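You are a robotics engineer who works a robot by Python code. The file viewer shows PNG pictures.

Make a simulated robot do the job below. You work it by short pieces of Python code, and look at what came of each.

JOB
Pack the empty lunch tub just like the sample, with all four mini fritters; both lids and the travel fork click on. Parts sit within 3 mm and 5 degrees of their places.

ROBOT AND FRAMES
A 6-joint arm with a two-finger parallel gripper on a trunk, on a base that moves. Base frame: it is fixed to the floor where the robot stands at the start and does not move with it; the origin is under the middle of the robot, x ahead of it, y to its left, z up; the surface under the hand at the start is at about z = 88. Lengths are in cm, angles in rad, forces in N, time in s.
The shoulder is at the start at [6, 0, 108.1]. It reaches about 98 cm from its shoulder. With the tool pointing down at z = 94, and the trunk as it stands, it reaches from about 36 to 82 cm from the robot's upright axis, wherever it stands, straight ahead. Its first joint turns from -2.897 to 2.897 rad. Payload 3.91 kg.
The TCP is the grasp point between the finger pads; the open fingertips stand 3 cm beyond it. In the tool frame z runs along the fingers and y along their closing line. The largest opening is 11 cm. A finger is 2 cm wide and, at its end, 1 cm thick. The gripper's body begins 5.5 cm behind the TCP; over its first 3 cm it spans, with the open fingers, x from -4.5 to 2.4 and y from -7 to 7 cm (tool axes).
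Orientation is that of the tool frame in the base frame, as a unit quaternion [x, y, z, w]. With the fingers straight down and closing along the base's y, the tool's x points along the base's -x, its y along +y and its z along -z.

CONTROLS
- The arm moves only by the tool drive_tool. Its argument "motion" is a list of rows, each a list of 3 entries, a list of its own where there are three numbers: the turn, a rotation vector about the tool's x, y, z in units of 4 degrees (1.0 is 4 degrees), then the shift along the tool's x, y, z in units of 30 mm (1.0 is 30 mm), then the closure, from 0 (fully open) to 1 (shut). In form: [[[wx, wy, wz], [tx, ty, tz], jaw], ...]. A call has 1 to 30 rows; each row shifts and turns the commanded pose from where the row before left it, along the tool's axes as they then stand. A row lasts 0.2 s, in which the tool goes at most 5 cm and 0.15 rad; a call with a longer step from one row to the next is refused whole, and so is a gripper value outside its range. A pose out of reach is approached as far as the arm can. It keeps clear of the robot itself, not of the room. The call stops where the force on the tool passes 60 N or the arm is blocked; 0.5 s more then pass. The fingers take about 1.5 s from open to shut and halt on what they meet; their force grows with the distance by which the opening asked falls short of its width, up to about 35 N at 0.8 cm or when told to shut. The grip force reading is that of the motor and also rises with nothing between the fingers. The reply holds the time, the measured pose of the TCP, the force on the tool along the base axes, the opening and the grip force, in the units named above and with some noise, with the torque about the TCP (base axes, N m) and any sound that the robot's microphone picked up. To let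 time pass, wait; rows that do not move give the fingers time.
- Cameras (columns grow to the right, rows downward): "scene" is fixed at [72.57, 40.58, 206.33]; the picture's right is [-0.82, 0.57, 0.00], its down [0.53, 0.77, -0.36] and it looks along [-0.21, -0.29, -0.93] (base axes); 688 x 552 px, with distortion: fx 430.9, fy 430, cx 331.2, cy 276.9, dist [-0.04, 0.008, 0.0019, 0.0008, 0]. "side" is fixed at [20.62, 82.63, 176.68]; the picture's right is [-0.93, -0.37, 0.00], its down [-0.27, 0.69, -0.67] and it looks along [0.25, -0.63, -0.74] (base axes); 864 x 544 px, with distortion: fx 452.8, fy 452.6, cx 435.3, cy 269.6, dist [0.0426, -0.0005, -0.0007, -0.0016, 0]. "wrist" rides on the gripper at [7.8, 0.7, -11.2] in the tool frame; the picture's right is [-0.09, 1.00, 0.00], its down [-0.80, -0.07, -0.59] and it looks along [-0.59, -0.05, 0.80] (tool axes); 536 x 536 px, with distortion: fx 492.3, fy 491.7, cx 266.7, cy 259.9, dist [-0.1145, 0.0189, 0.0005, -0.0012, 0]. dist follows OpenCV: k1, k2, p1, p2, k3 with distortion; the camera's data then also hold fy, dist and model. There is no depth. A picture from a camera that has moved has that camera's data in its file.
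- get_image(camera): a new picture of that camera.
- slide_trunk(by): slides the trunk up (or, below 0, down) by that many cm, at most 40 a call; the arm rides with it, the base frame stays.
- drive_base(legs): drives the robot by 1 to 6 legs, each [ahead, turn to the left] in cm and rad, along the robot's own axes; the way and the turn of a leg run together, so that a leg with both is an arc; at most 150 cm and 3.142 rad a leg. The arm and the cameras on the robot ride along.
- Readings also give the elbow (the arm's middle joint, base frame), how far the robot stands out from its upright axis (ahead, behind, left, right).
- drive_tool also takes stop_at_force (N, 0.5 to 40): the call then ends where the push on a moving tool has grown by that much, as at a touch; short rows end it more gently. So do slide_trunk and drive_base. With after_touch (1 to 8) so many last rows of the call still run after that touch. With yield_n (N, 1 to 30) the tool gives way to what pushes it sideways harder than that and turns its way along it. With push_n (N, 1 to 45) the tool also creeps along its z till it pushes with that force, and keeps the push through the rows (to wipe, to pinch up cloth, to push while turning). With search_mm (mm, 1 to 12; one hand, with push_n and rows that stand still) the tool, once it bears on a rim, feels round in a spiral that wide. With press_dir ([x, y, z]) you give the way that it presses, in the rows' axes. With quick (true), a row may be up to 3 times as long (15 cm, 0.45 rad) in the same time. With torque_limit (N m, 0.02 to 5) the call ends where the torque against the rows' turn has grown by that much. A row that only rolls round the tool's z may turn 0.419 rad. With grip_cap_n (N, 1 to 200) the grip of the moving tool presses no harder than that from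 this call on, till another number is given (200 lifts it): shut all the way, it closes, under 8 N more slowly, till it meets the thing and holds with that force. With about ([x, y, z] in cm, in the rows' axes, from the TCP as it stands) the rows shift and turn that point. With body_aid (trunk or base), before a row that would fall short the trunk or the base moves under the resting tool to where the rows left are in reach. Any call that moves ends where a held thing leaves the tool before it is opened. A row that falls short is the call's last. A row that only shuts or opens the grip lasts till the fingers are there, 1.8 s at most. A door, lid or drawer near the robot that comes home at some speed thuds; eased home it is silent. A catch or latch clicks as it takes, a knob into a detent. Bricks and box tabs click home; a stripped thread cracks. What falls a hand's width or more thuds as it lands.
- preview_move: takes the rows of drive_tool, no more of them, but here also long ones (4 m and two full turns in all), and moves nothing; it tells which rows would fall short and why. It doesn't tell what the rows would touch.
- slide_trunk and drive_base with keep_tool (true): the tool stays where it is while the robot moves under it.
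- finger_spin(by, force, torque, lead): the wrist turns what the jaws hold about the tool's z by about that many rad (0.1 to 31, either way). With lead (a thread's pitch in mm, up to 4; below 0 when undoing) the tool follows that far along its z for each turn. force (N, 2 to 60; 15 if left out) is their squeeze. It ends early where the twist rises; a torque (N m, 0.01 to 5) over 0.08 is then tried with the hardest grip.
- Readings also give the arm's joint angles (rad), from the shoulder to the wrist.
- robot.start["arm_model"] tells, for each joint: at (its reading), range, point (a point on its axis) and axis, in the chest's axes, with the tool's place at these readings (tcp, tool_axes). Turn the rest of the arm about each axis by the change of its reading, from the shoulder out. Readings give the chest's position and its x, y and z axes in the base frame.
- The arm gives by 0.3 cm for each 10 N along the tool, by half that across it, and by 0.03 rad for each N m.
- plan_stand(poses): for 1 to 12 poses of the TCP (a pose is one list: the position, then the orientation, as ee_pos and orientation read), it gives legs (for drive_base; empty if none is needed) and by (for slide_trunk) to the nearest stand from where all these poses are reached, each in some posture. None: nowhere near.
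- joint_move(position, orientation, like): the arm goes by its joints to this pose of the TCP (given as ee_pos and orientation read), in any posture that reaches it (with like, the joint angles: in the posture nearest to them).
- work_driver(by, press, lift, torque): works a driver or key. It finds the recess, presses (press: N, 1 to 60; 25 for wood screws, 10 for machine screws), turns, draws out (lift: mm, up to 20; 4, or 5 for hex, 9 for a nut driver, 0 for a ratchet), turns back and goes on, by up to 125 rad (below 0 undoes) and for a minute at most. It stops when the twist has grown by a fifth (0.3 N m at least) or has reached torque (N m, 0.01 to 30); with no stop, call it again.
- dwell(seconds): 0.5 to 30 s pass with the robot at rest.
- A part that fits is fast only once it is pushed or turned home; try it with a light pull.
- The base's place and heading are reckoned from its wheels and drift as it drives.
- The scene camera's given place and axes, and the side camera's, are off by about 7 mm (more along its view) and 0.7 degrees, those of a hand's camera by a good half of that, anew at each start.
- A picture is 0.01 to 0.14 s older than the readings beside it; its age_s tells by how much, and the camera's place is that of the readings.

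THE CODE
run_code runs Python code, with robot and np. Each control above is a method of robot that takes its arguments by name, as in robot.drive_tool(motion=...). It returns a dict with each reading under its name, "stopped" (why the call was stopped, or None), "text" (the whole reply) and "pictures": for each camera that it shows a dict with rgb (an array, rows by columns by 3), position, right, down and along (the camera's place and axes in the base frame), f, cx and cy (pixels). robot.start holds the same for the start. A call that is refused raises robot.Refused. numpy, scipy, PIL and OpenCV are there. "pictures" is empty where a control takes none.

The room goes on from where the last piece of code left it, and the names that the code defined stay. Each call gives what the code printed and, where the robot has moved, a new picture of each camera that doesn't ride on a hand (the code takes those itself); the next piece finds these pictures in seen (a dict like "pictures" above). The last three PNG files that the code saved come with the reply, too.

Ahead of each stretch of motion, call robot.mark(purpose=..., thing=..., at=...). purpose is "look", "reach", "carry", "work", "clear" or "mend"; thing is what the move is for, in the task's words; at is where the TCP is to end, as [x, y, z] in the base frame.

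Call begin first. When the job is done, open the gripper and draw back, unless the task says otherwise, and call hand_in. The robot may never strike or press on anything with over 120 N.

Request:
begin()

```text
The code runs in /workdir/runs/start0.
clock: 0.0
ee_pos: [43.63, -22.69, 123.76]
orientation: [0.0, 1.0, 0.001, 0.0]
ft_force: [0.2, 0.8, -0.2]
torque: [0.02, 0.0, -0.02]
opening: 11.0
grasp_force: 0.1
joint angles: [0.543, 0.079, 0.0, 1.689, 0.0, 1.374, -0.543]
elbow: [11.99, -3.5, 147.91]
trunk travel left (down, up): [-50.6, 10.4]
robot x, y, heading: [0.19, -0.01, -0.003]
stands out: [49.0, 26.0, 26.3, 29.6]
chest position: [0.1, -0.04, 108.05]
chest axes: [[1.0, 0.0, -0.0001], [0.0, 1.0, 0.0], [0.0001, 0.0, 1.0]]
at 0 s; pictures: scene, side
```

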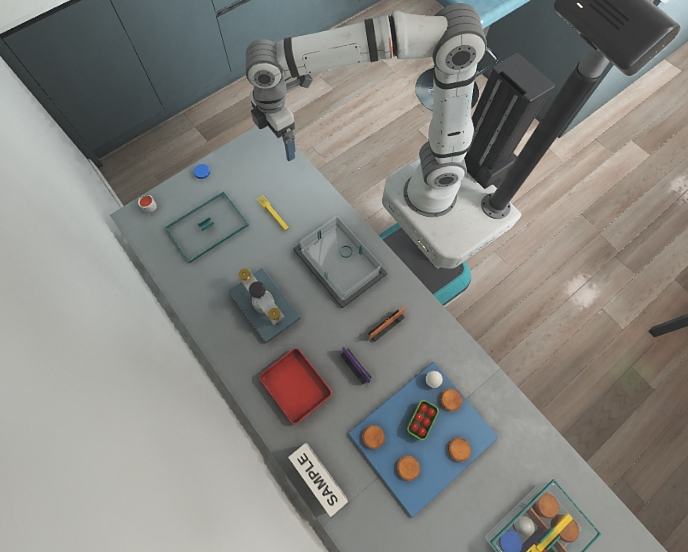

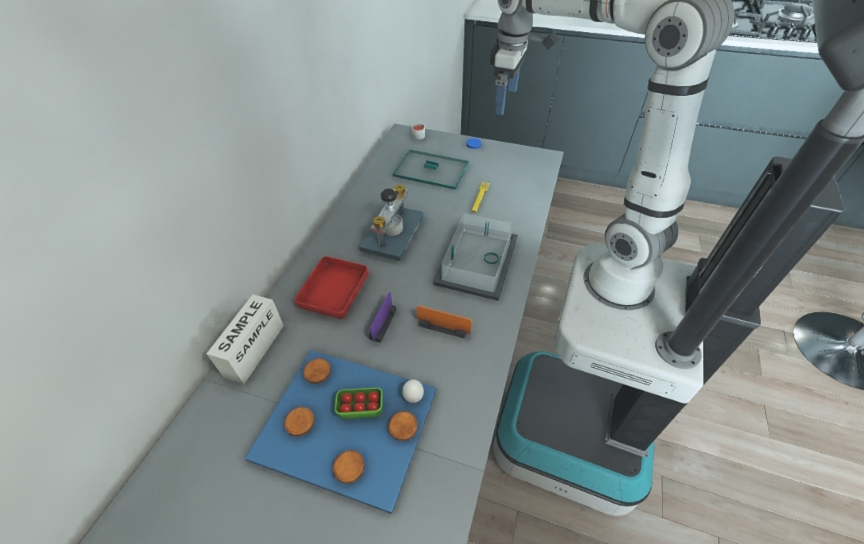

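```python
import cv2, numpy as np
from PIL import Image
print(robot.start.keys())
print(robot.start['arm_model'])
P=robot.start['pictures']
for k,v in P.items():
    print(k,{a:b for a,b in v.items() if a!='rgb'})
w=robot.get_image(camera='wrist')
print(w['text'])
W=w['pictures']['wrist']
print({a:b for a,b in W.items() if a!='rgb'})
Image.fromarray(W['rgb']).resize((1072,1072),Image.LANCZOS).save('w0.png')
im=Image.fromarray(P['scene']['rgb'])
im.crop((120,140,420,420)).resize((1200,1120),Image.LANCZOS).save('s1.png')
im.crop((460,450,620,552)).resize((1280,816),Image.LANCZOS).save('s2.png')
```

```text
dict_keys(['stopped', 'text', 'clock', 'ee_pos', 'orientation', 'ft_force', 'torque', 'opening', 'grasp_force', 'joint angles', 'elbow', 'trunk travel left (down, up)', 'robot x, y, heading', 'stands out', 'chest position', 'chest axes', 'pictures', 'arm_model'])
{'at': [0.54192, 0.07784, 0.0, 1.68965, 0.0, 1.3741, -0.5421], 'range': [[-2.86234, 2.86234], [-1.46608, 2.05949], [0.0, 0.0], [0.03491, 2.56563], [-2.86234, 2.86234], [-2.00713, 2.00713], [-3.00197, 3.00197]], 'point': [[5.99, 0.0, -15.98], [5.99, 0.0, 0.02], [6.79, -0.48, 11.98], [11.88, -3.55, 39.6], [22.46, -9.92, 40.99], [43.6, -22.65, 36.08], [43.6, -22.65, 29.08]], 'axis': [[0.0001, 0.0, -1.0], [0.5158, 0.8567, 0.0], [0.0, 0.0, 0.0], [0.5158, 0.8567, 0.0], [0.8402, -0.5059, -0.1954], [0.5158, 0.8567, 0.0], [0.0001, 0.0, -1.0]], 'slides': [False, False, False, False, False, False, False], 'tcp': [43.6, -22.65, 15.58], 'tool_axes': [[-1.0, -0.0001, -0.0001], [-0.0001, 1.0, 0.0], [0.0001, 0.0, -1.0]]}
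scene {'position': array([ 72.57,  40.58, 206.33]), 'right': array([-0.82  ,  0.5724,  0.    ]), 'down': array([ 0.5344,  0.7655, -0.3582]), 'along': array([-0.2051, -0.2937, -0.9336]), 'f': 430.9, 'cx': 331.2, 'cy': 276.9, 'fy': 430.0, 'dist': array([-0.04  ,  0.008 ,  0.0019,  0.0008,  0.    ]), 'model': 'radial', 'age_s': 0.037}
wrist {'position': array([ 35.88, -22.05, 134.82]), 'right': array([8.690e-02, 9.962e-01, 5.000e-04]), 'down': array([ 0.801 , -0.0701,  0.5945]), 'along': array([ 0.5923, -0.0513, -0.8041]), 'f': 492.3, 'cx': 266.7, 'cy': 259.9, 'fy': 491.7, 'dist': array([-0.1145,  0.0189,  0.0005, -0.0012,  0.    ]), 'model': 'radial', 'age_s': 0.039}
side {'position': array([ 20.62,  82.63, 176.68]), 'right': array([-0.93  , -0.3675,  0.    ]), 'down': array([-0.2719,  0.6882, -0.6726]), 'along': array([ 0.2472, -0.6255, -0.74  ]), 'f': 452.8, 'cx': 435.3, 'cy': 269.6, 'fy': 452.6, 'dist': array([ 0.0426, -0.0005, -0.0007, -0.0016,  0.    ]), 'model': 'radial', 'age_s': 0.035}
taken
{'position': array([ 35.88, -22.05, 134.82]), 'right': array([8.690e-02, 9.962e-01, 5.000e-04]), 'down': array([ 0.801 , -0.0701,  0.5945]), 'along': array([ 0.5923, -0.0513, -0.8041]), 'f': 492.3, 'cx': 266.7, 'cy': 259.9, 'fy': 491.7, 'dist': array([-0.1145,  0.0189,  0.0005, -0.0012,  0.    ]), 'model': 'radial', 'age_s': 0.039}
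at 0 s; pictures: w0.png, s1.png, s2.png
```

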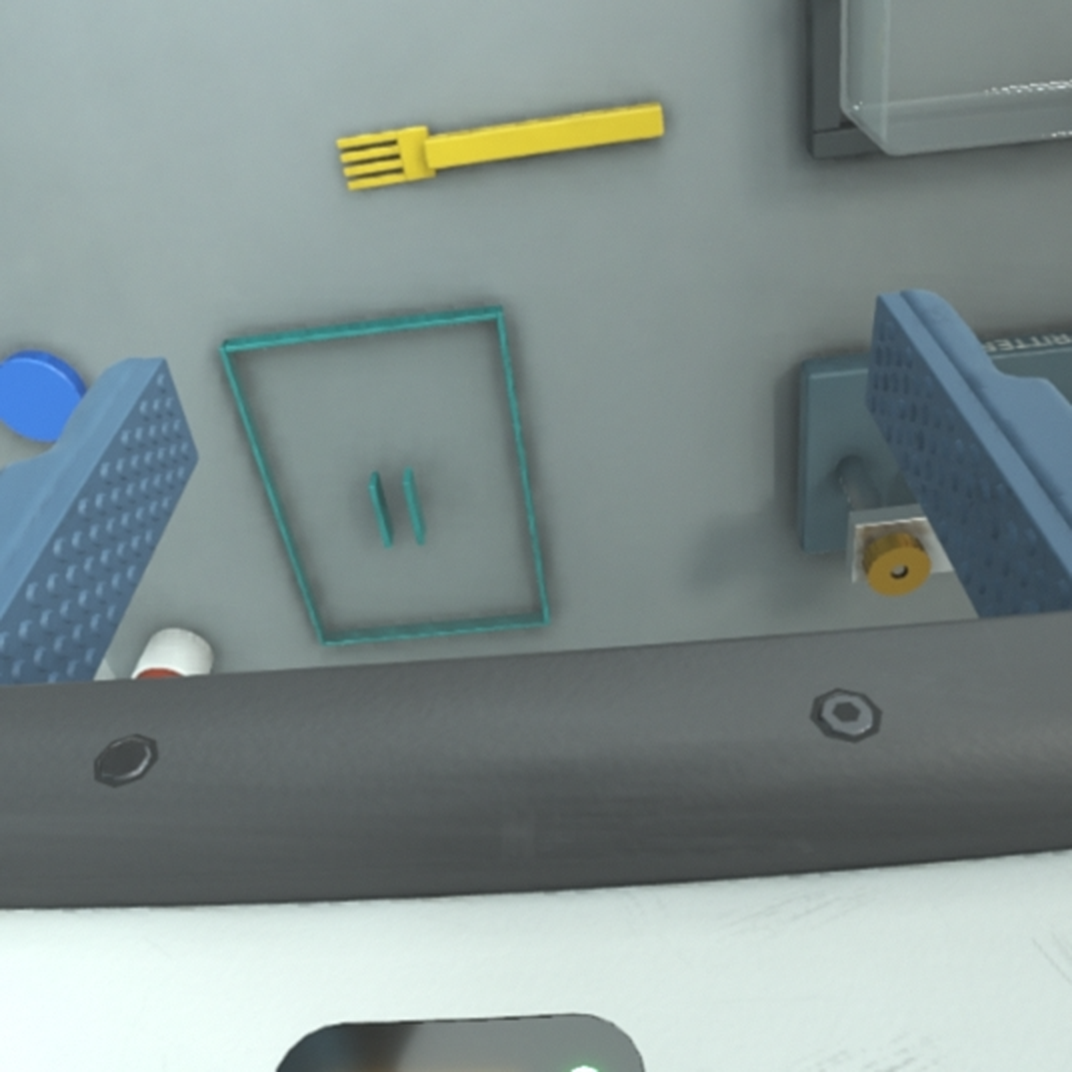

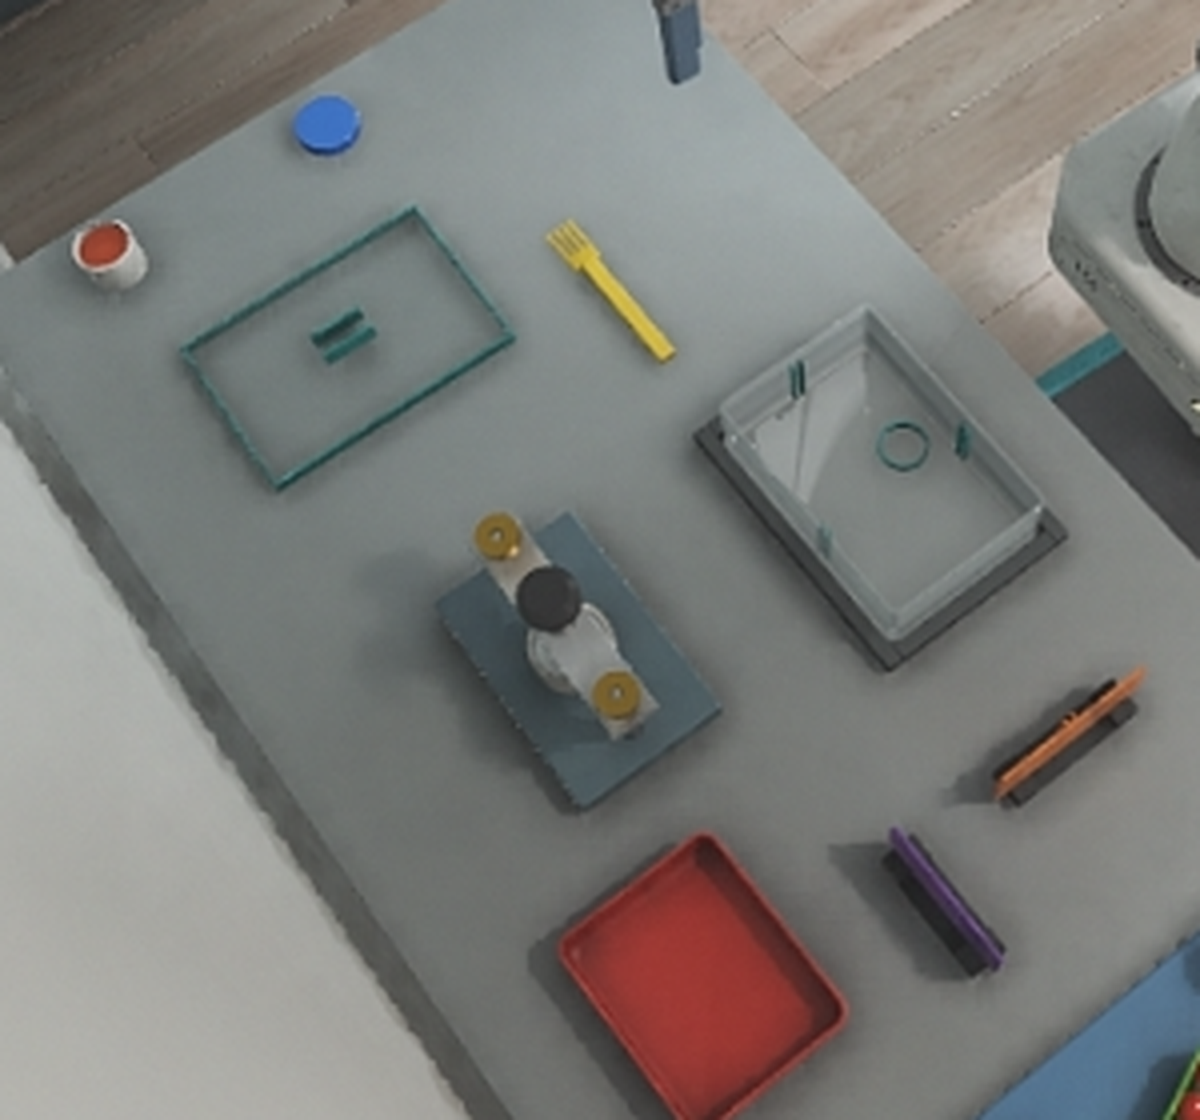

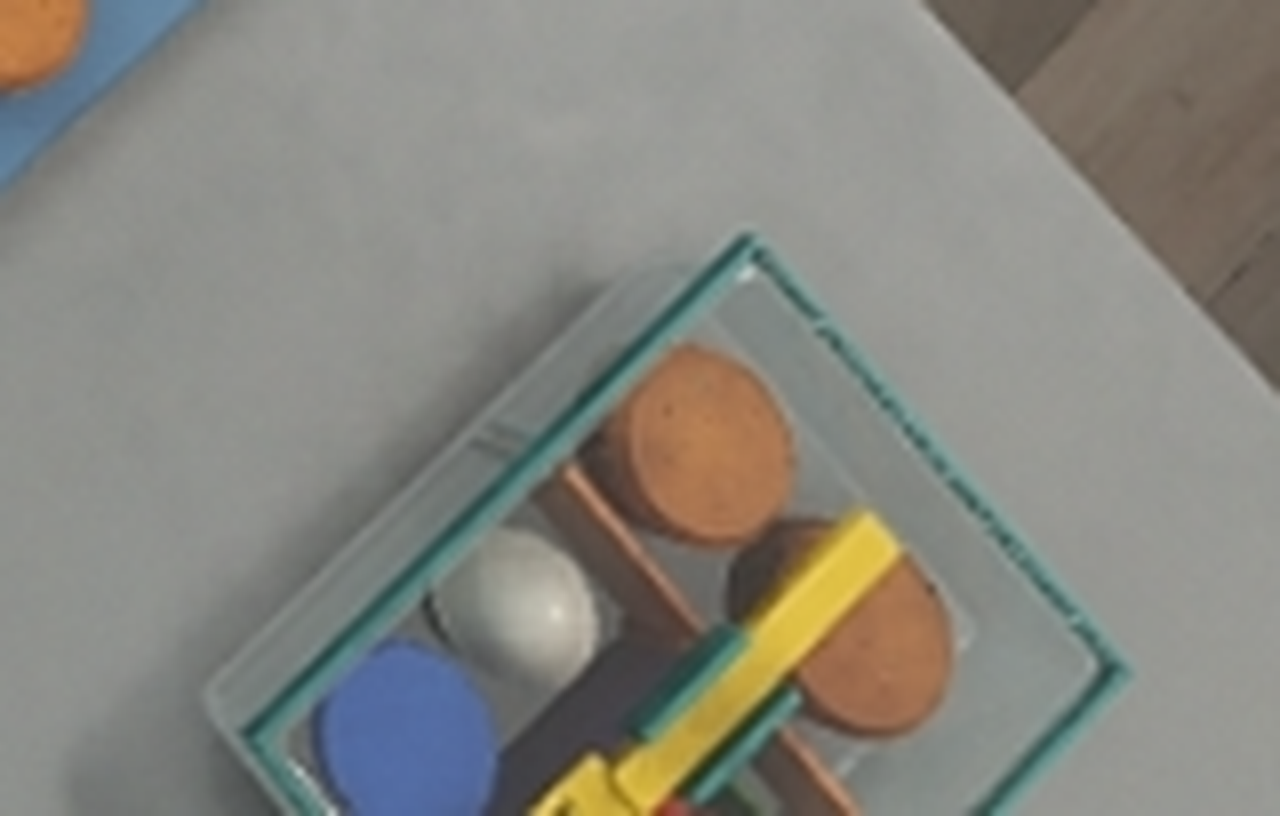

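```python
from scipy.spatial.transform import Rotation as Rot
def KD(c):
    return np.array([[c['f'],0,c['cx']],[0,c['fy'],c['cy']],[0,0,1]],float), np.array(c['dist'],float)
def Rc(c):
    R=np.array([c['right'],c['down'],c['along']],float).T
    u,s,vt=np.linalg.svd(R); return u@vt
def ray(c,uv):
    K,D=KD(c)
    p=cv2.undistortPointsIter(np.array(uv,float).reshape(-1,1,2),K,D,None,None,(cv2.TERM_CRITERIA_COUNT|cv2.TERM_CRITERIA_EPS,50,1e-9)).reshape(-1,2)
    d=np.c_[p,np.ones(len(p))]@Rc(c).T
    return d/np.linalg.norm(d,axis=1,keepdims=True)
def onz(c,uv,z):
    d=ray(c,uv); o=np.array(c['position'],float)
    t=(z-o[2])/d[:,2]
    return np.squeeze(o+d*t[:,None])
def proj(c,X):
    K,D=KD(c); X=np.array(X,float).reshape(-1,3)
    Y=(X-np.array(c['position']))@Rc(c)
    x=Y[:,0]/Y[:,2]; y=Y[:,1]/Y[:,2]; r2=x*x+y*y
    k1,k2,p1,p2,k3=D
    s=1+k1*r2+k2*r2**2+k3*r2**3
    xd=x*s+2*p1*x*y+p2*(r2+2*x*x); yd=y*s+p1*(r2+2*y*y)+2*p2*x*y
    return np.squeeze(np.c_[K[0,0]*xd+K[0,2],K[1,1]*yd+K[1,2]])
def tri(obs):
    A=np.zeros((3,3));b=np.zeros(3)
    for c,uv in obs:
        d=ray(c,uv)[0];M=np.eye(3)-np.outer(d,d);A+=M;b+=M@np.array(c['position'])
    X=np.linalg.solve(A,b)
    return X,[np.round(proj(c,X)-np.array(uv),1) for c,uv in obs]
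def crop(c,box,s,name=None,grid=10):
    x0,y0,x1,y1=box
    im=c['rgb'] if isinstance(c,dict) else c
    M=np.array([[s,0,-x0*s],[0,s,-y0*s]],float)
    o=cv2.warpAffine(np.ascontiguousarray(im),M,(int((x1-x0)*s),int((y1-y0)*s)),flags=cv2.INTER_CUBIC)
    if grid:
        for x in range(int(np.ceil(x0/grid)*grid),int(x1),grid):
            X=int(round((x-x0)*s)); cv2.line(o,(X,0),(X,8),(255,255,0),1); cv2.putText(o,str(x),(X-12,20),0,0.35,(255,255,0),1)
        for y in range(int(np.ceil(y0/grid)*grid),int(y1),grid):
            Y=int(round((y-y0)*s)); cv2.line(o,(0,Y),(8,Y),(255,255,0),1); cv2.putText(o,str(y),(10,Y+4),0,0.35,(255,255,0),1)
    if name: Image.fromarray(o).save(name)
    return o
def ortho(c,xr,yr,z,s,name=None,grid=5):
    # picture: up = +x, left = +y
    xs=np.arange(xr[1],xr[0],-1/s); ys=np.arange(yr[1],yr[0],-1/s)
    X,Y=np.meshgrid(xs,ys,indexing='ij')
    uv=proj(c,np.c_[X.ravel(),Y.ravel(),np.full(X.size,z)]).astype(np.float32)
    o=cv2.remap(np.ascontiguousarray(c['rgb']),uv[:,0].reshape(X.shape),uv[:,1].reshape(X.shape),cv2.INTER_CUBIC)
    if grid:
        for x in np.arange(np.ceil(xr[0]/grid)*grid,xr[1],grid):
            r=int(round((xr[1]-x)*s)); cv2.line(o,(0,r),(8,r),(255,255,0),1); cv2.putText(o,'%g'%x,(10,r+4),0,0.4,(255,255,0),1)
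            for y in np.arange(np.ceil(yr[0]/grid)*grid,yr[1],grid):
                cv2.circle(o,(int(round((yr[1]-y)*s)),r),1,(255,255,0),-1)
        for y in np.arange(np.ceil(yr[0]/grid)*grid,yr[1],grid):
            q=int(round((yr[1]-y)*s)); cv2.line(o,(q,0),(q,8),(255,255,0),1); cv2.putText(o,'%g'%y,(q-8,20),0,0.4,(255,255,0),1)
    if name: Image.fromarray(o).save(name)
    return o
def avg(cam,n=8):
    ps=[robot.get_image(camera=cam)['pictures'][cam] for i in range(n)]
    c=dict(ps[-1]); c['rgb']=np.clip(np.mean([p['rgb'].astype(float) for p in ps],0)+.5,0,255).astype(np.uint8)
    for k in ['position','right','down','along']: c[k]=np.mean([p[k] for p in ps],0)
    return c
S0=avg('scene');D0=avg('side');W0=avg('wrist')
print(robot.get_image(camera='scene')['text'])
ortho(S0,(20,95),(-55,85),88,10,'o1.png')
ortho(D0,(20,95),(-55,85),88,10,'o2.png')
crop(D0,(340,110,560,350),5,'d1.png')
```

```text
taken
at 0 s; pictures: o1.png, o2.png, d1.png
```

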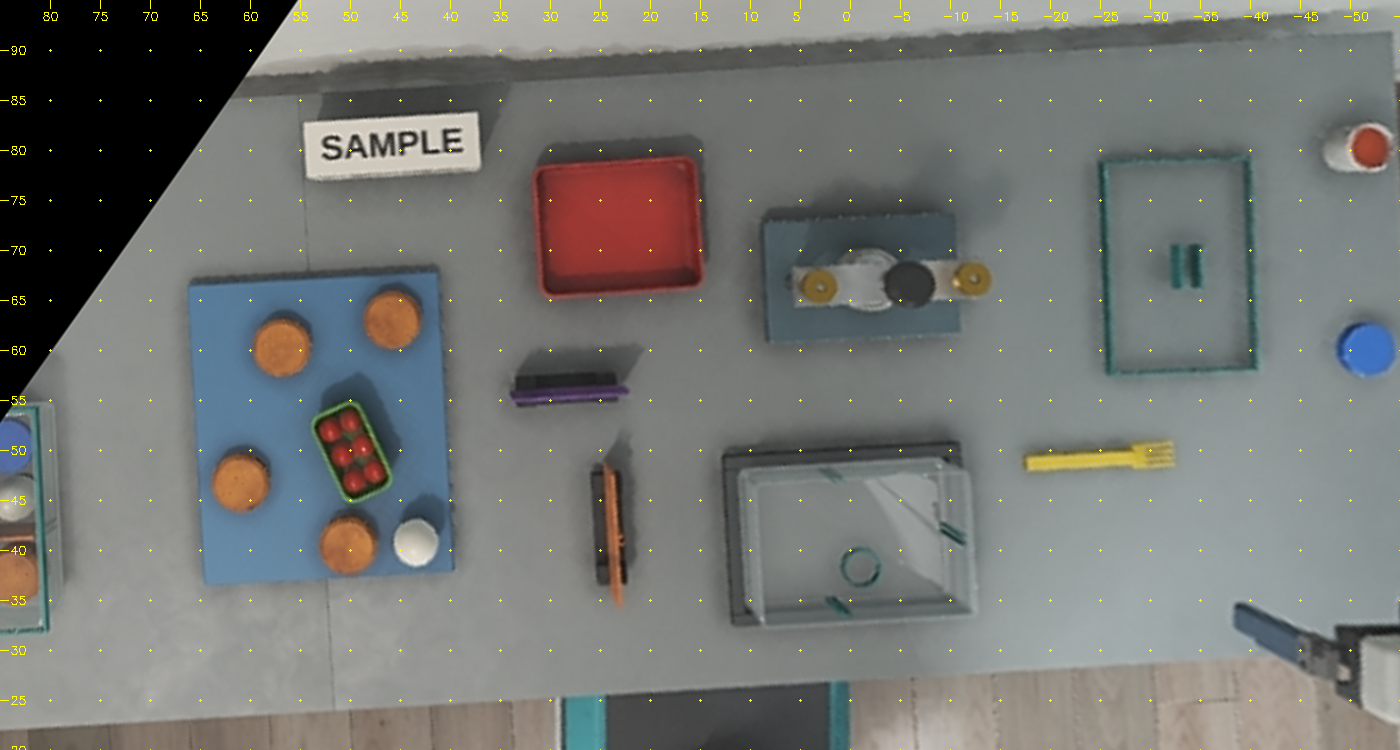

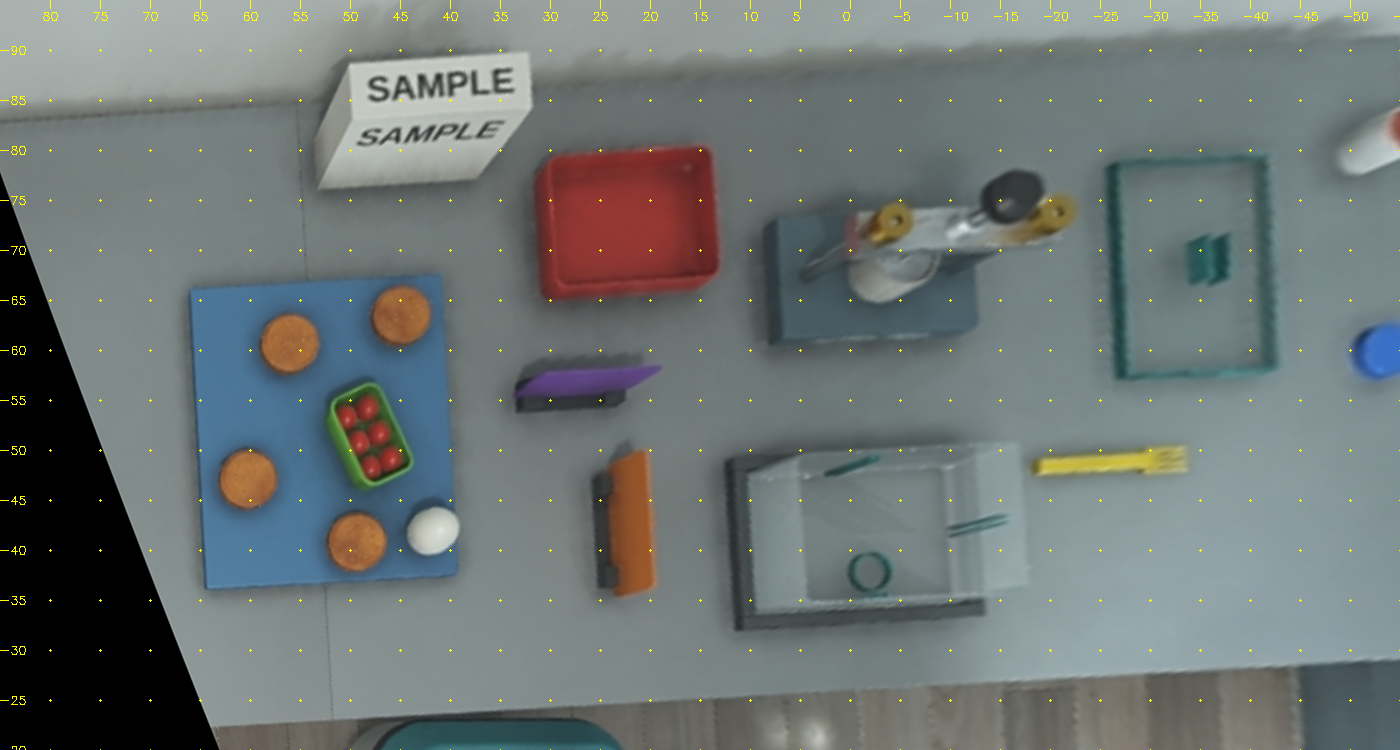

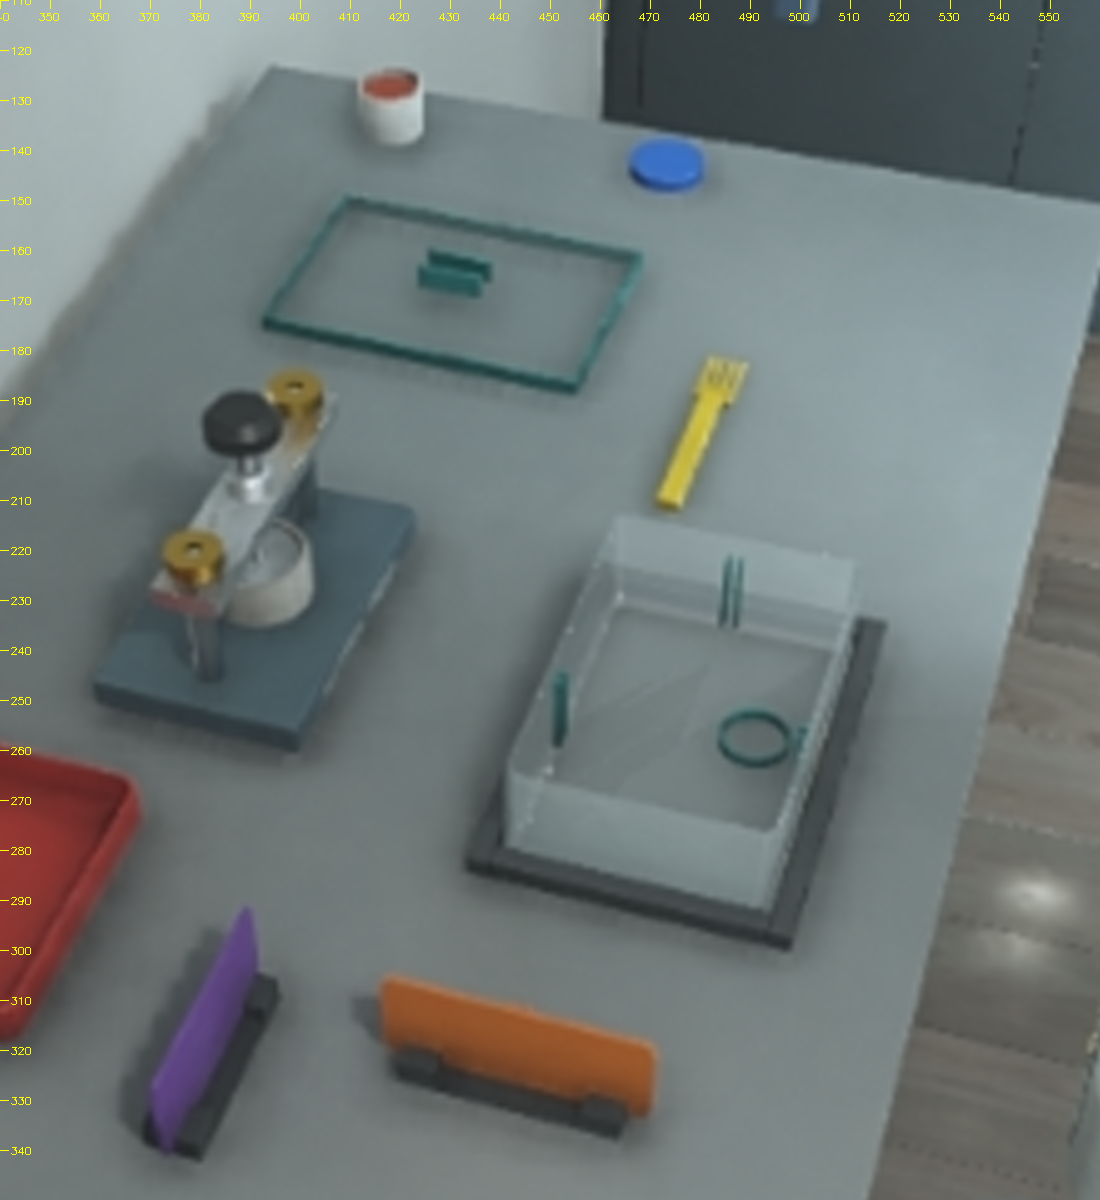

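```python
ortho(S0,(28,60),(72,100),93,35,'o1.png',grid=2)
crop(S0,(285,205,415,390),7,'o2.png')
crop(S0,(340,355,505,520),7,'d1.png')
```

```text
at 0 s; pictures: o1.png, o2.png, d1.png
```

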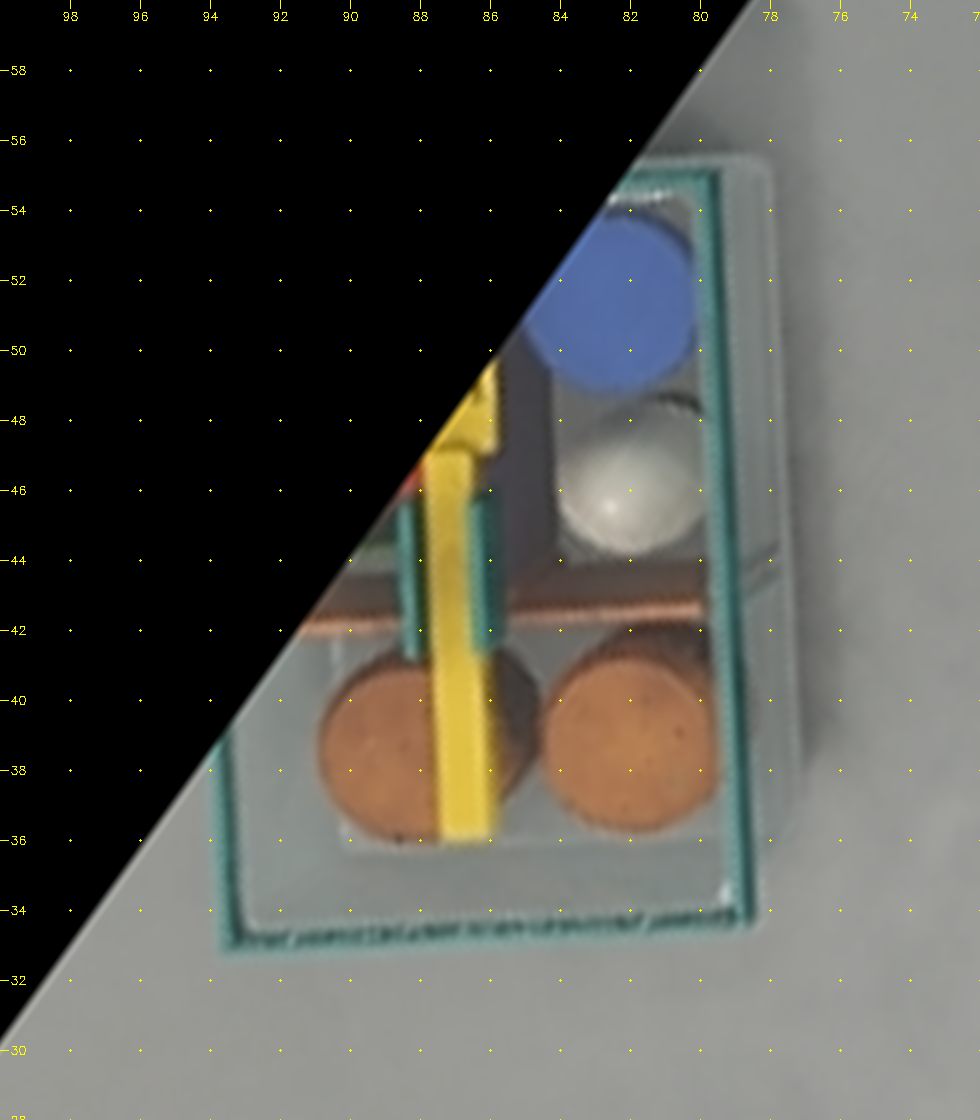

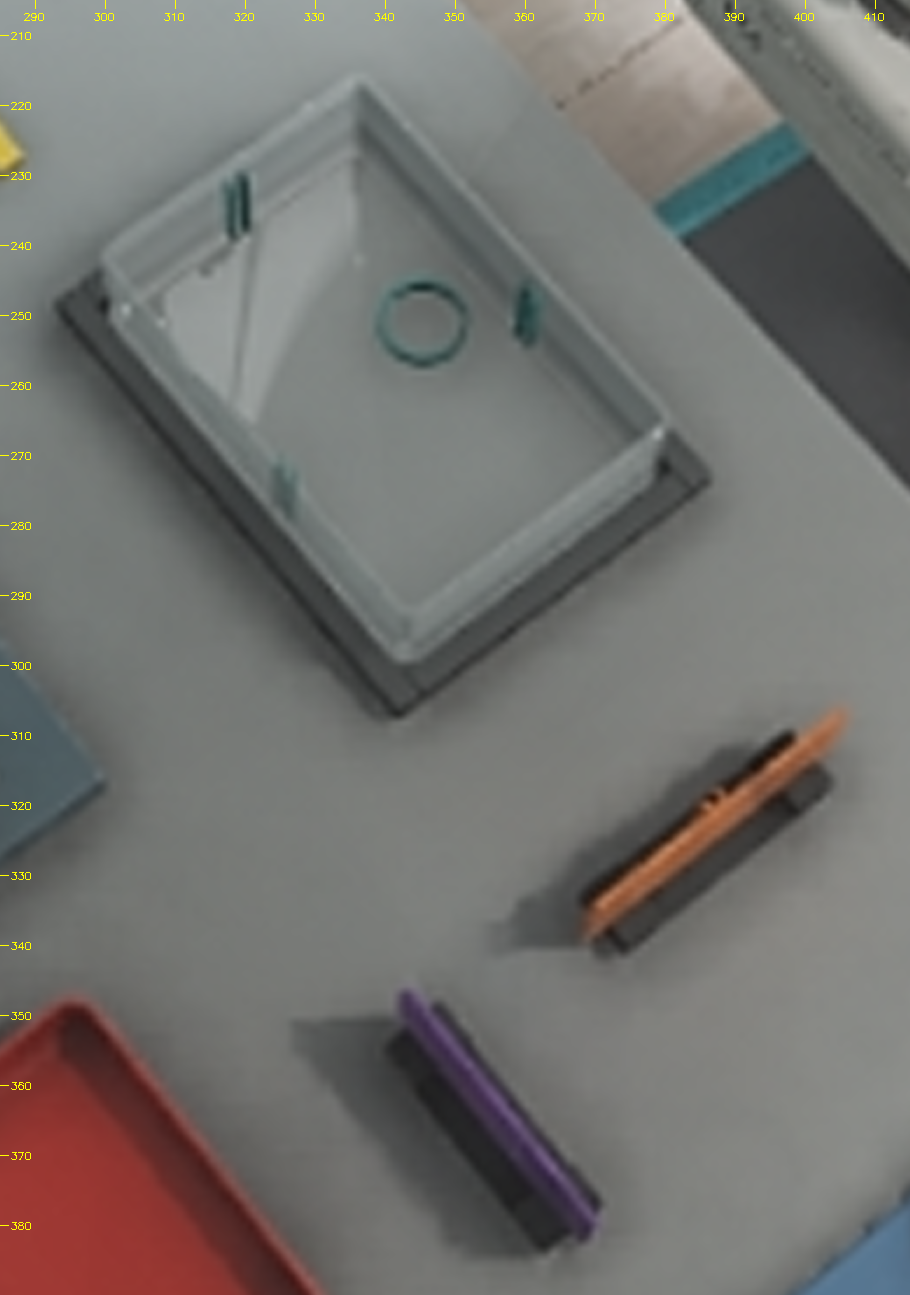

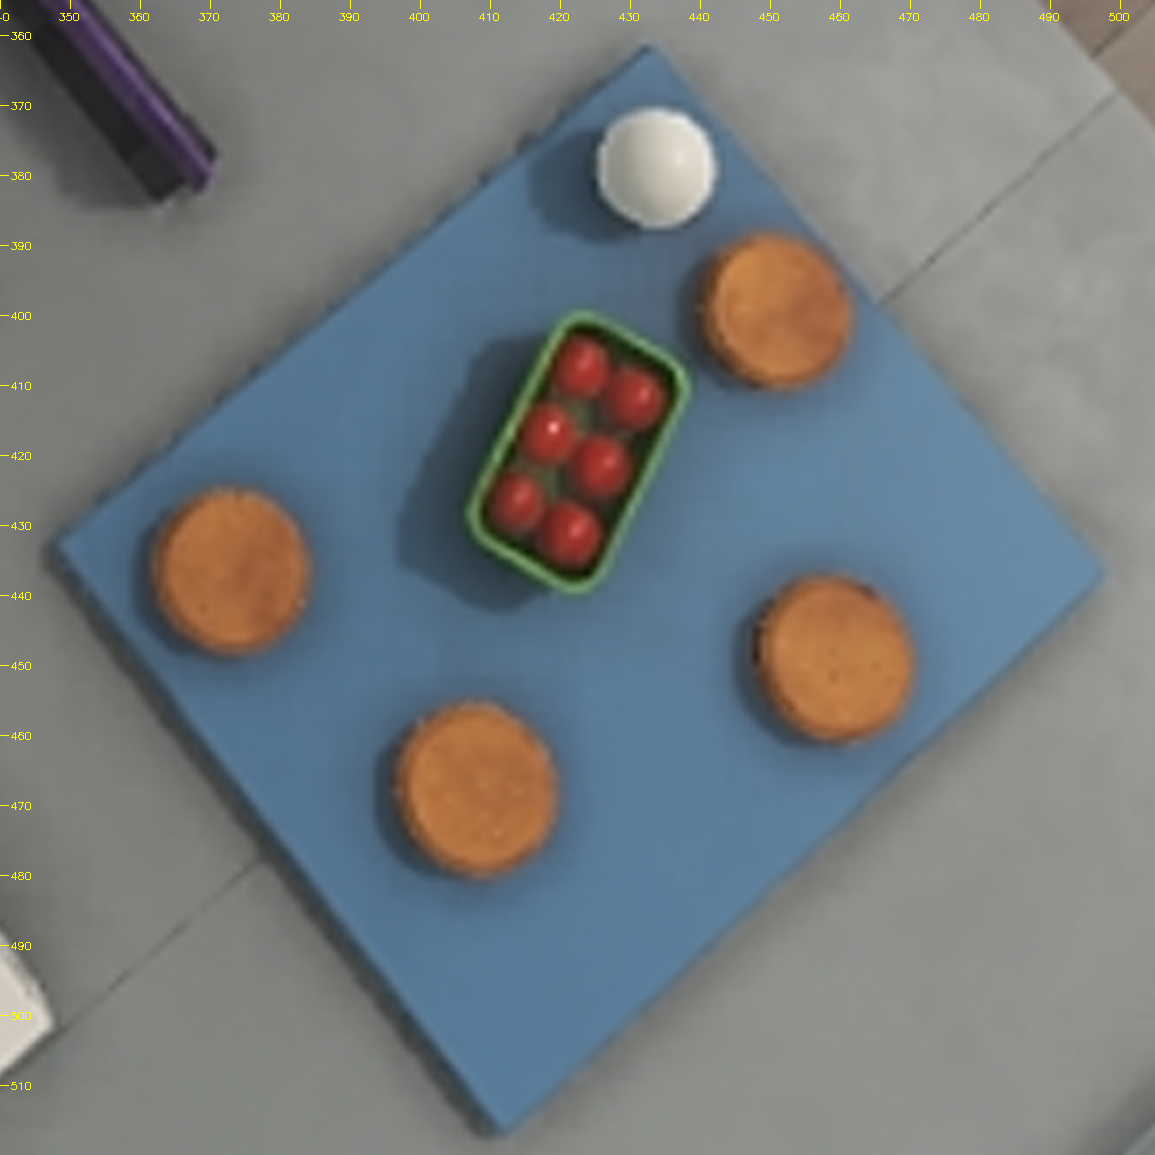

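```python
from scipy.spatial.transform import Slerp
R0=np.array([[-1,0,0],[0,1,0],[0,0,-1.]])
def RT(psi,tilt=0,roll=0):
    # heading psi (deg); tilt>0 leans the fingers outward along the heading
    return Rot.from_euler('z',psi,degrees=True).as_matrix()@Rot.from_euler('y',-tilt,degrees=True).as_matrix()@Rot.from_euler('x',roll,degrees=True).as_matrix()@R0
class St: pass
st=St(); st.p=np.array(robot.start['ee_pos'],float); st.R=Rot.from_quat(robot.start['orientation']).as_matrix(); st.jaw=0.; st.last=robot.start
def J(op): return float(np.clip(1-op/11.,0,1))
def plan(wps,v=4.0,w=0.13,acc=1.6,blend=3.0,p0=None,Rs=None,j0=None):
    # wps: list of (pos,R or None,jaw or None); corners are rounded, speed is eased; gives the poses of the rows
    P=[st.p if p0 is None else np.array(p0,float)];Q=[st.R if Rs is None else Rs];Jw=[st.jaw if j0 is None else j0]
    for p,R,j in wps:
        P.append(np.array(p,float));Q.append(Q[-1] if R is None else R);Jw.append(Jw[-1] if j is None else j)
    n=len(P)-1
    rv=[Rot.from_matrix(Q[i+1]@Q[i].T).as_rotvec() for i in range(n)]
    L=[max(np.linalg.norm(P[i+1]-P[i]),np.linalg.norm(rv[i])*v/w,1e-6) for i in range(n)]
    S=np.r_[0,np.cumsum(L)]
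    bl=blend if hasattr(blend,'__len__') else [blend]*n
    B=[0]+[min(bl[i],L[i]*(0.5 if i>0 else .95),L[i+1]*(0.5 if i<n-2 else .95)) for i in range(n-1)]+[0]
    def ramp(x,b):
        if b<=0: return max(x,0)
        return 0 if x<=-b else (x if x>=b else (x+b)**2/(4*b))
    def at(s):
        p=P[0].copy();R=Q[0].copy();j=Jw[0]
        for i in range(n):
            f=(ramp(s-S[i],B[i])-ramp(s-S[i+1],B[i+1]))/L[i]
            p=p+f*(P[i+1]-P[i]);R=Rot.from_rotvec(rv[i]*f).as_matrix()@R;j+=f*(Jw[i+1]-Jw[i])
        return p,R,float(np.clip(j,0,1))
    N=1
    while True:
        k=np.arange(N); sp=np.minimum(v,acc*np.minimum(k+.6,N-k-.4))
        if sp.sum()>=S[-1]: break
        N+=1
    ss=np.cumsum(sp)/sp.sum()*S[-1]
    return [at(s) for s in ss]
def torows(poses,p=None,R=None):
    p=st.p if p is None else p;R=st.R if R is None else R;rows=[]
    for q,Q,j in poses:
        rows.append([(np.degrees(Rot.from_matrix(R.T@Q).as_rotvec())/4).tolist(),(R.T@(q-p)/3).tolist(),j]);p,R=q,Q
    return rows
def eul(R):
    return np.round(Rot.from_matrix(R@R0.T).as_euler('ZYX',degrees=True),2)
def show(r):
    R=Rot.from_quat(r['orientation']).as_matrix()
    print('t',r['clock'],'pos',r['ee_pos'],'cmd',np.round(st.p,2),'ypr',eul(R),'F',r['ft_force'],'T',r['torque'],'open',r['opening'],'grip',r['grasp_force'],'stop',r['stopped'])
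    ex=[l for l in r['text'].split('\n') if not any(l.startswith(k) for k in ['clock','ee_pos','orientation','ft_force','torque','opening','grasp_force','joint angles','elbow','trunk travel','robot x','stands out','chest'])]
    if ex: print('   ',ex)
LOG=[]
def run(poses,sync=False,**kw):
    rows=torows(poses)
    for i in range(0,len(rows),30):
        r=robot.drive_tool(motion=rows[i:i+30],**kw)
        if r['stopped']: break
    st.p,st.R,st.jaw=poses[-1]; st.last=r; LOG.append((st.p.copy(),st.R.copy(),{k:v for k,v in r.items() if k!='pictures'}))
    show(r)
    if r['stopped'] or sync:
        st.p=np.array(r['ee_pos'],float); st.R=Rot.from_quat(r['orientation']).as_matrix()
    return r
print(robot.start['text'])
wp=[((36,-8,121),RT(45),0),((36,28,121),RT(55),0),((35.5,64,116),RT(66,8),0)]
ps=plan(wp);print(len(ps))
print(robot.preview_move(motion=torows(ps))['text'])
for i in range(3):
    c=robot.get_image(camera='wrist');print(c.keys(),c['pictures']['wrist']['position'],c['pictures']['wrist']['rgb'][100,100])
```

```text
clock: 0.0
ee_pos: [43.63, -22.69, 123.76]
orientation: [0.0, 1.0, 0.001, 0.0]
ft_force: [0.2, 0.8, -0.2]
torque: [0.02, 0.0, -0.02]
opening: 11.0
grasp_force: 0.1
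joint angles: [0.543, 0.079, 0.0, 1.689, 0.0, 1.374, -0.543]
elbow: [11.99, -3.5, 147.91]
trunk travel left (down, up): [-50.6, 10.4]
robot x, y, heading: [0.19, -0.01, -0.003]
stands out: [49.0, 26.0, 26.3, 29.6]
chest position: [0.1, -0.04, 108.05]
chest axes: [[1.0, 0.0, -0.0001], [0.0, 1.0, 0.0], [0.0001, 0.0, 1.0]]
27
every row is in reach
dict_keys(['stopped', 'text', 'taken', 'pictures']) [ 35.88 -22.05 134.82] [153 170 169]
dict_keys(['stopped', 'text', 'taken', 'pictures']) [ 35.88 -22.05 134.82] [152 168 168]
dict_keys(['stopped', 'text', 'taken', 'pictures']) [ 35.88 -22.05 134.82] [159 176 175]
at 0 s; pictures: scene, side
```

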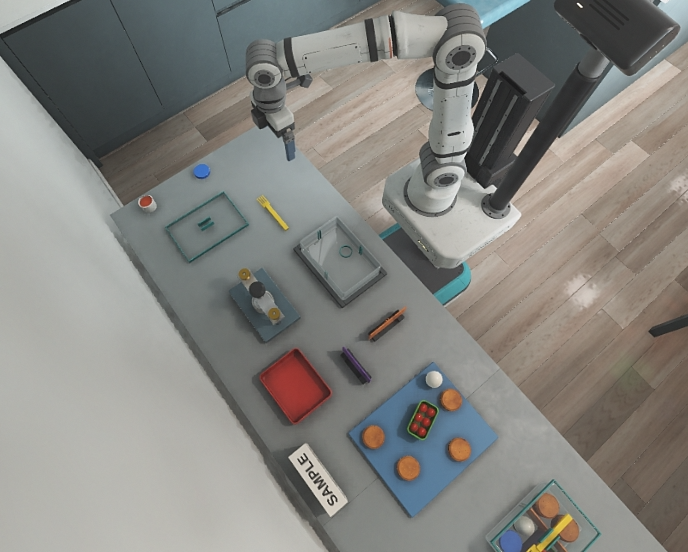

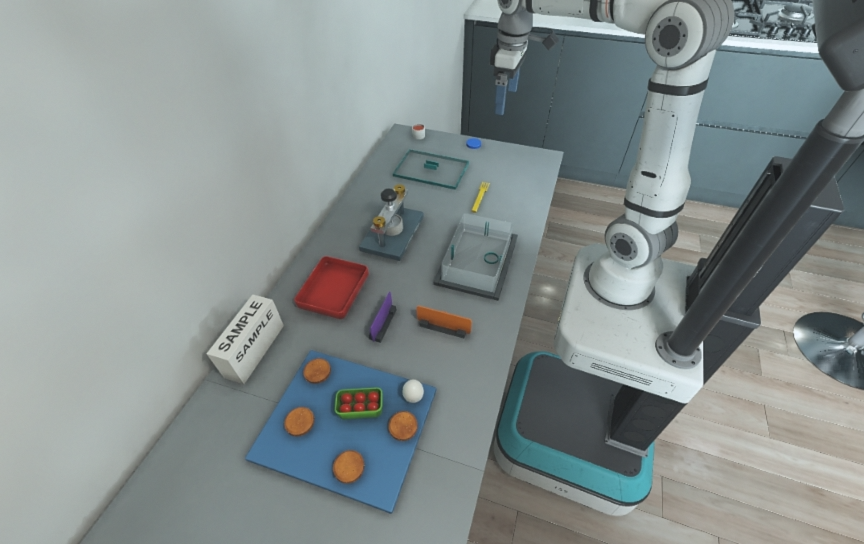

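```python
Rs=Rot.from_quat(robot.start['orientation']).as_matrix()
tC=Rs.T@(W0['position']-np.array(robot.start['ee_pos'])); RC=Rs.T@Rc(W0)
print(tC,RC.T)
def wcam(p,R):
    c={k:W0[k] for k in ['f','fy','cx','cy','dist']}; M=R@RC
    c.update(position=np.array(p)+R@tC,right=M[:,0],down=M[:,1],along=M[:,2]);return c
mask=np.zeros((536,536),np.uint8)
for poly in ([(0,342),(536,304),(536,536),(0,536)],[(0,235),(65,180),(82,180),(99,230),(48,342),(0,342)],[(438,147),(465,145),(536,210),(536,306),(490,310),(432,205)]):
    cv2.fillPoly(mask,[np.array(poly,np.int32)],1)
def predict(p,R,z=90):
    c=wcam(p,R);u,v=np.meshgrid(np.arange(536),np.arange(536))
    X=onz(c,np.c_[u.ravel(),v.ravel()],z);uv=proj(S0,X).astype(np.float32)
    o=cv2.remap(S0['rgb'],uv[:,0].reshape(536,536),uv[:,1].reshape(536,536),cv2.INTER_LINEAR);o[mask>0]//=3;return o
c=[((38,-10,121),RT(55)),((41,14,116),RT(58)),((42,38,116),RT(62)),((37,69,111),RT(66,6))]
Image.fromarray(np.vstack([np.hstack([predict(*c[0]),predict(*c[1])]),np.hstack([predict(*c[2]),predict(*c[3])])])).save('o1.png')
for last in [((37,69,111),RT(66,6)),((37,69,111),RT(66,0)),((38,71,111),RT(66,3)),((39,73,111),RT(66,6))]:
    ps=plan([(p,R,0) for p,R in c[:3]+[last]])
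    print(len(ps),robot.preview_move(motion=torows(ps))['text'])
```

```text
[  7.75         0.6621187  -11.05869788] [[-0.08688395  0.99621727  0.00152796]
 [-0.80102153 -0.06894812 -0.59465172]
 [-0.59229696 -0.05288962  0.80398197]]
30 every row is in reach
30 would fall short: row 29, 30 (row 29: the arm is stretched; short by 1.4 cm and 0.0 rad; the last pose is in reach with the trunk moved by 10.0 cm; with body_aid the robot looks for a place from which the rows are in reach)
Traceback (most recent call last):
  File "code5", line 19, in <module>
    print(len(ps),robot.preview_move(motion=torows(ps))['text'])
                  ~~~~~~~~~~~~~~~~~~^^^^^^^^^^^^^^^^^^^
Refused: the rows must be a list of 1 to 30 entries
at 0 s; pictures: scene, side, o1.png
```

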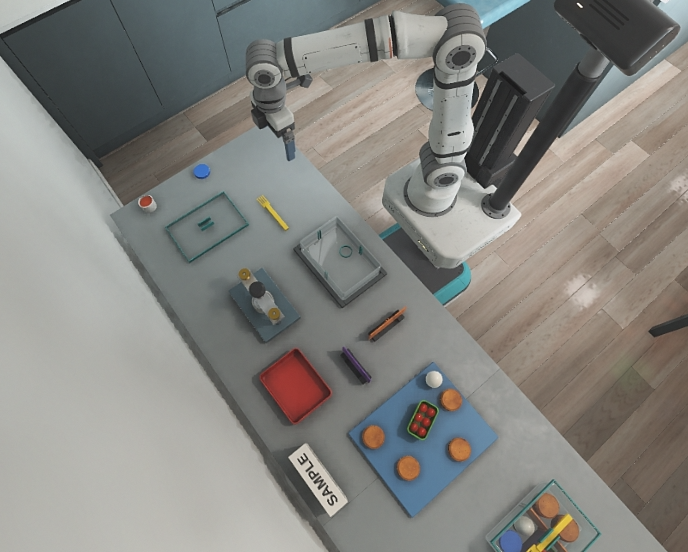

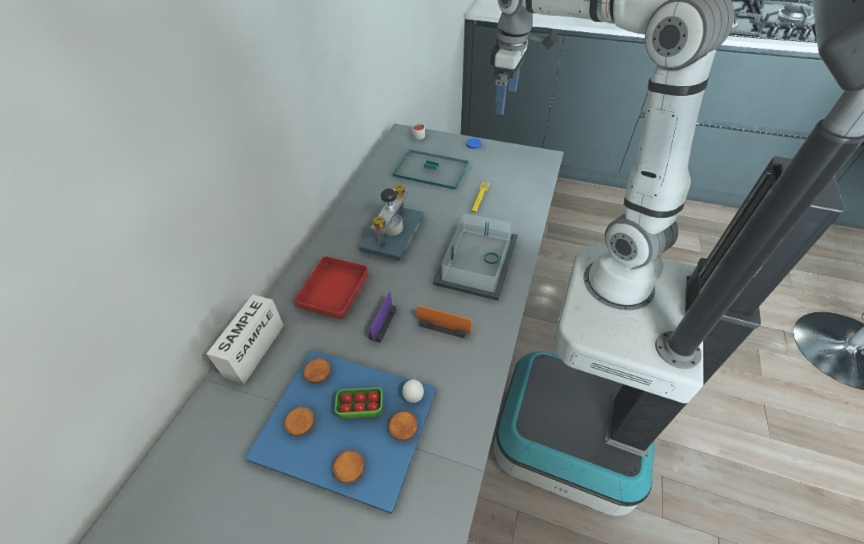

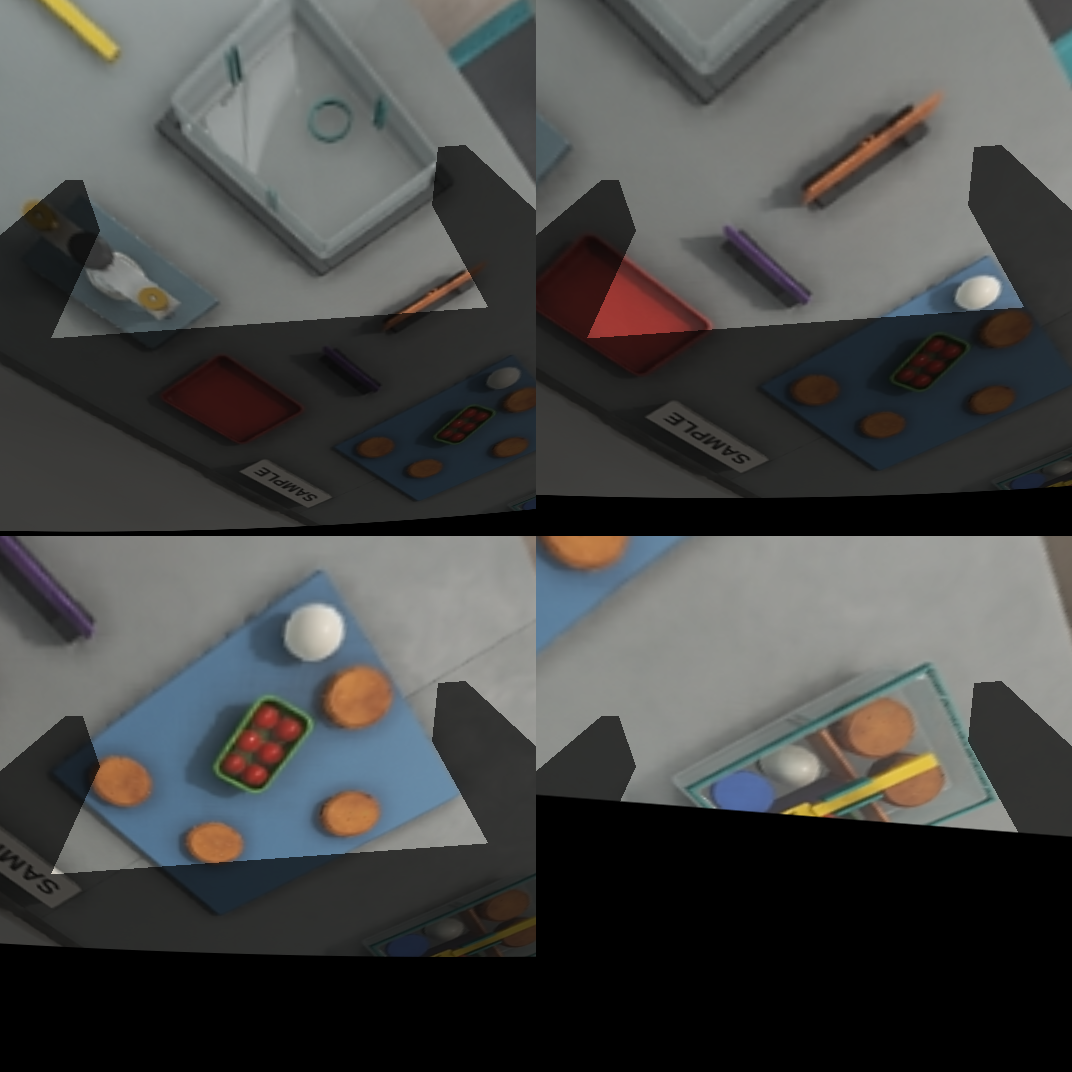

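```python
tC=np.array([7.8,0.7,-11.2])
def lean(R,az,deg):
    a=np.radians(az); return Rot.from_rotvec(np.radians(deg)*np.array([np.sin(a),-np.cos(a),0])).as_matrix()@R
Rl=lean(RT(-80),75,38)
print(Rl[:,2])
pl=np.array([36,64,128])+20.5*Rl[:,2];print(pl,wcam(pl,Rl)['position'])
c=[((35,6,118),RT(-35)),((40,35,114),RT(-55)),((41,62,116),lean(RT(-68),75,5)),(pl,Rl)]
Image.fromarray(np.vstack([np.hstack([predict(*c[0]),predict(*c[1])]),np.hstack([predict(*c[2]),predict(*c[3])])])).save('o1.png')
ps=plan([(p,R,0) for p,R in c],v=6,w=0.2)
print(len(ps),robot.preview_move(motion=torows(ps))['text'])
```

```text
[ 0.15934492  0.59468332 -0.78801075]
[ 39.26657076  76.19100804 111.84577955] [ 36.41272113  75.82550144 125.2058674 ]
22 every row is in reach
at 0 s; pictures: scene, side, o1.png
```

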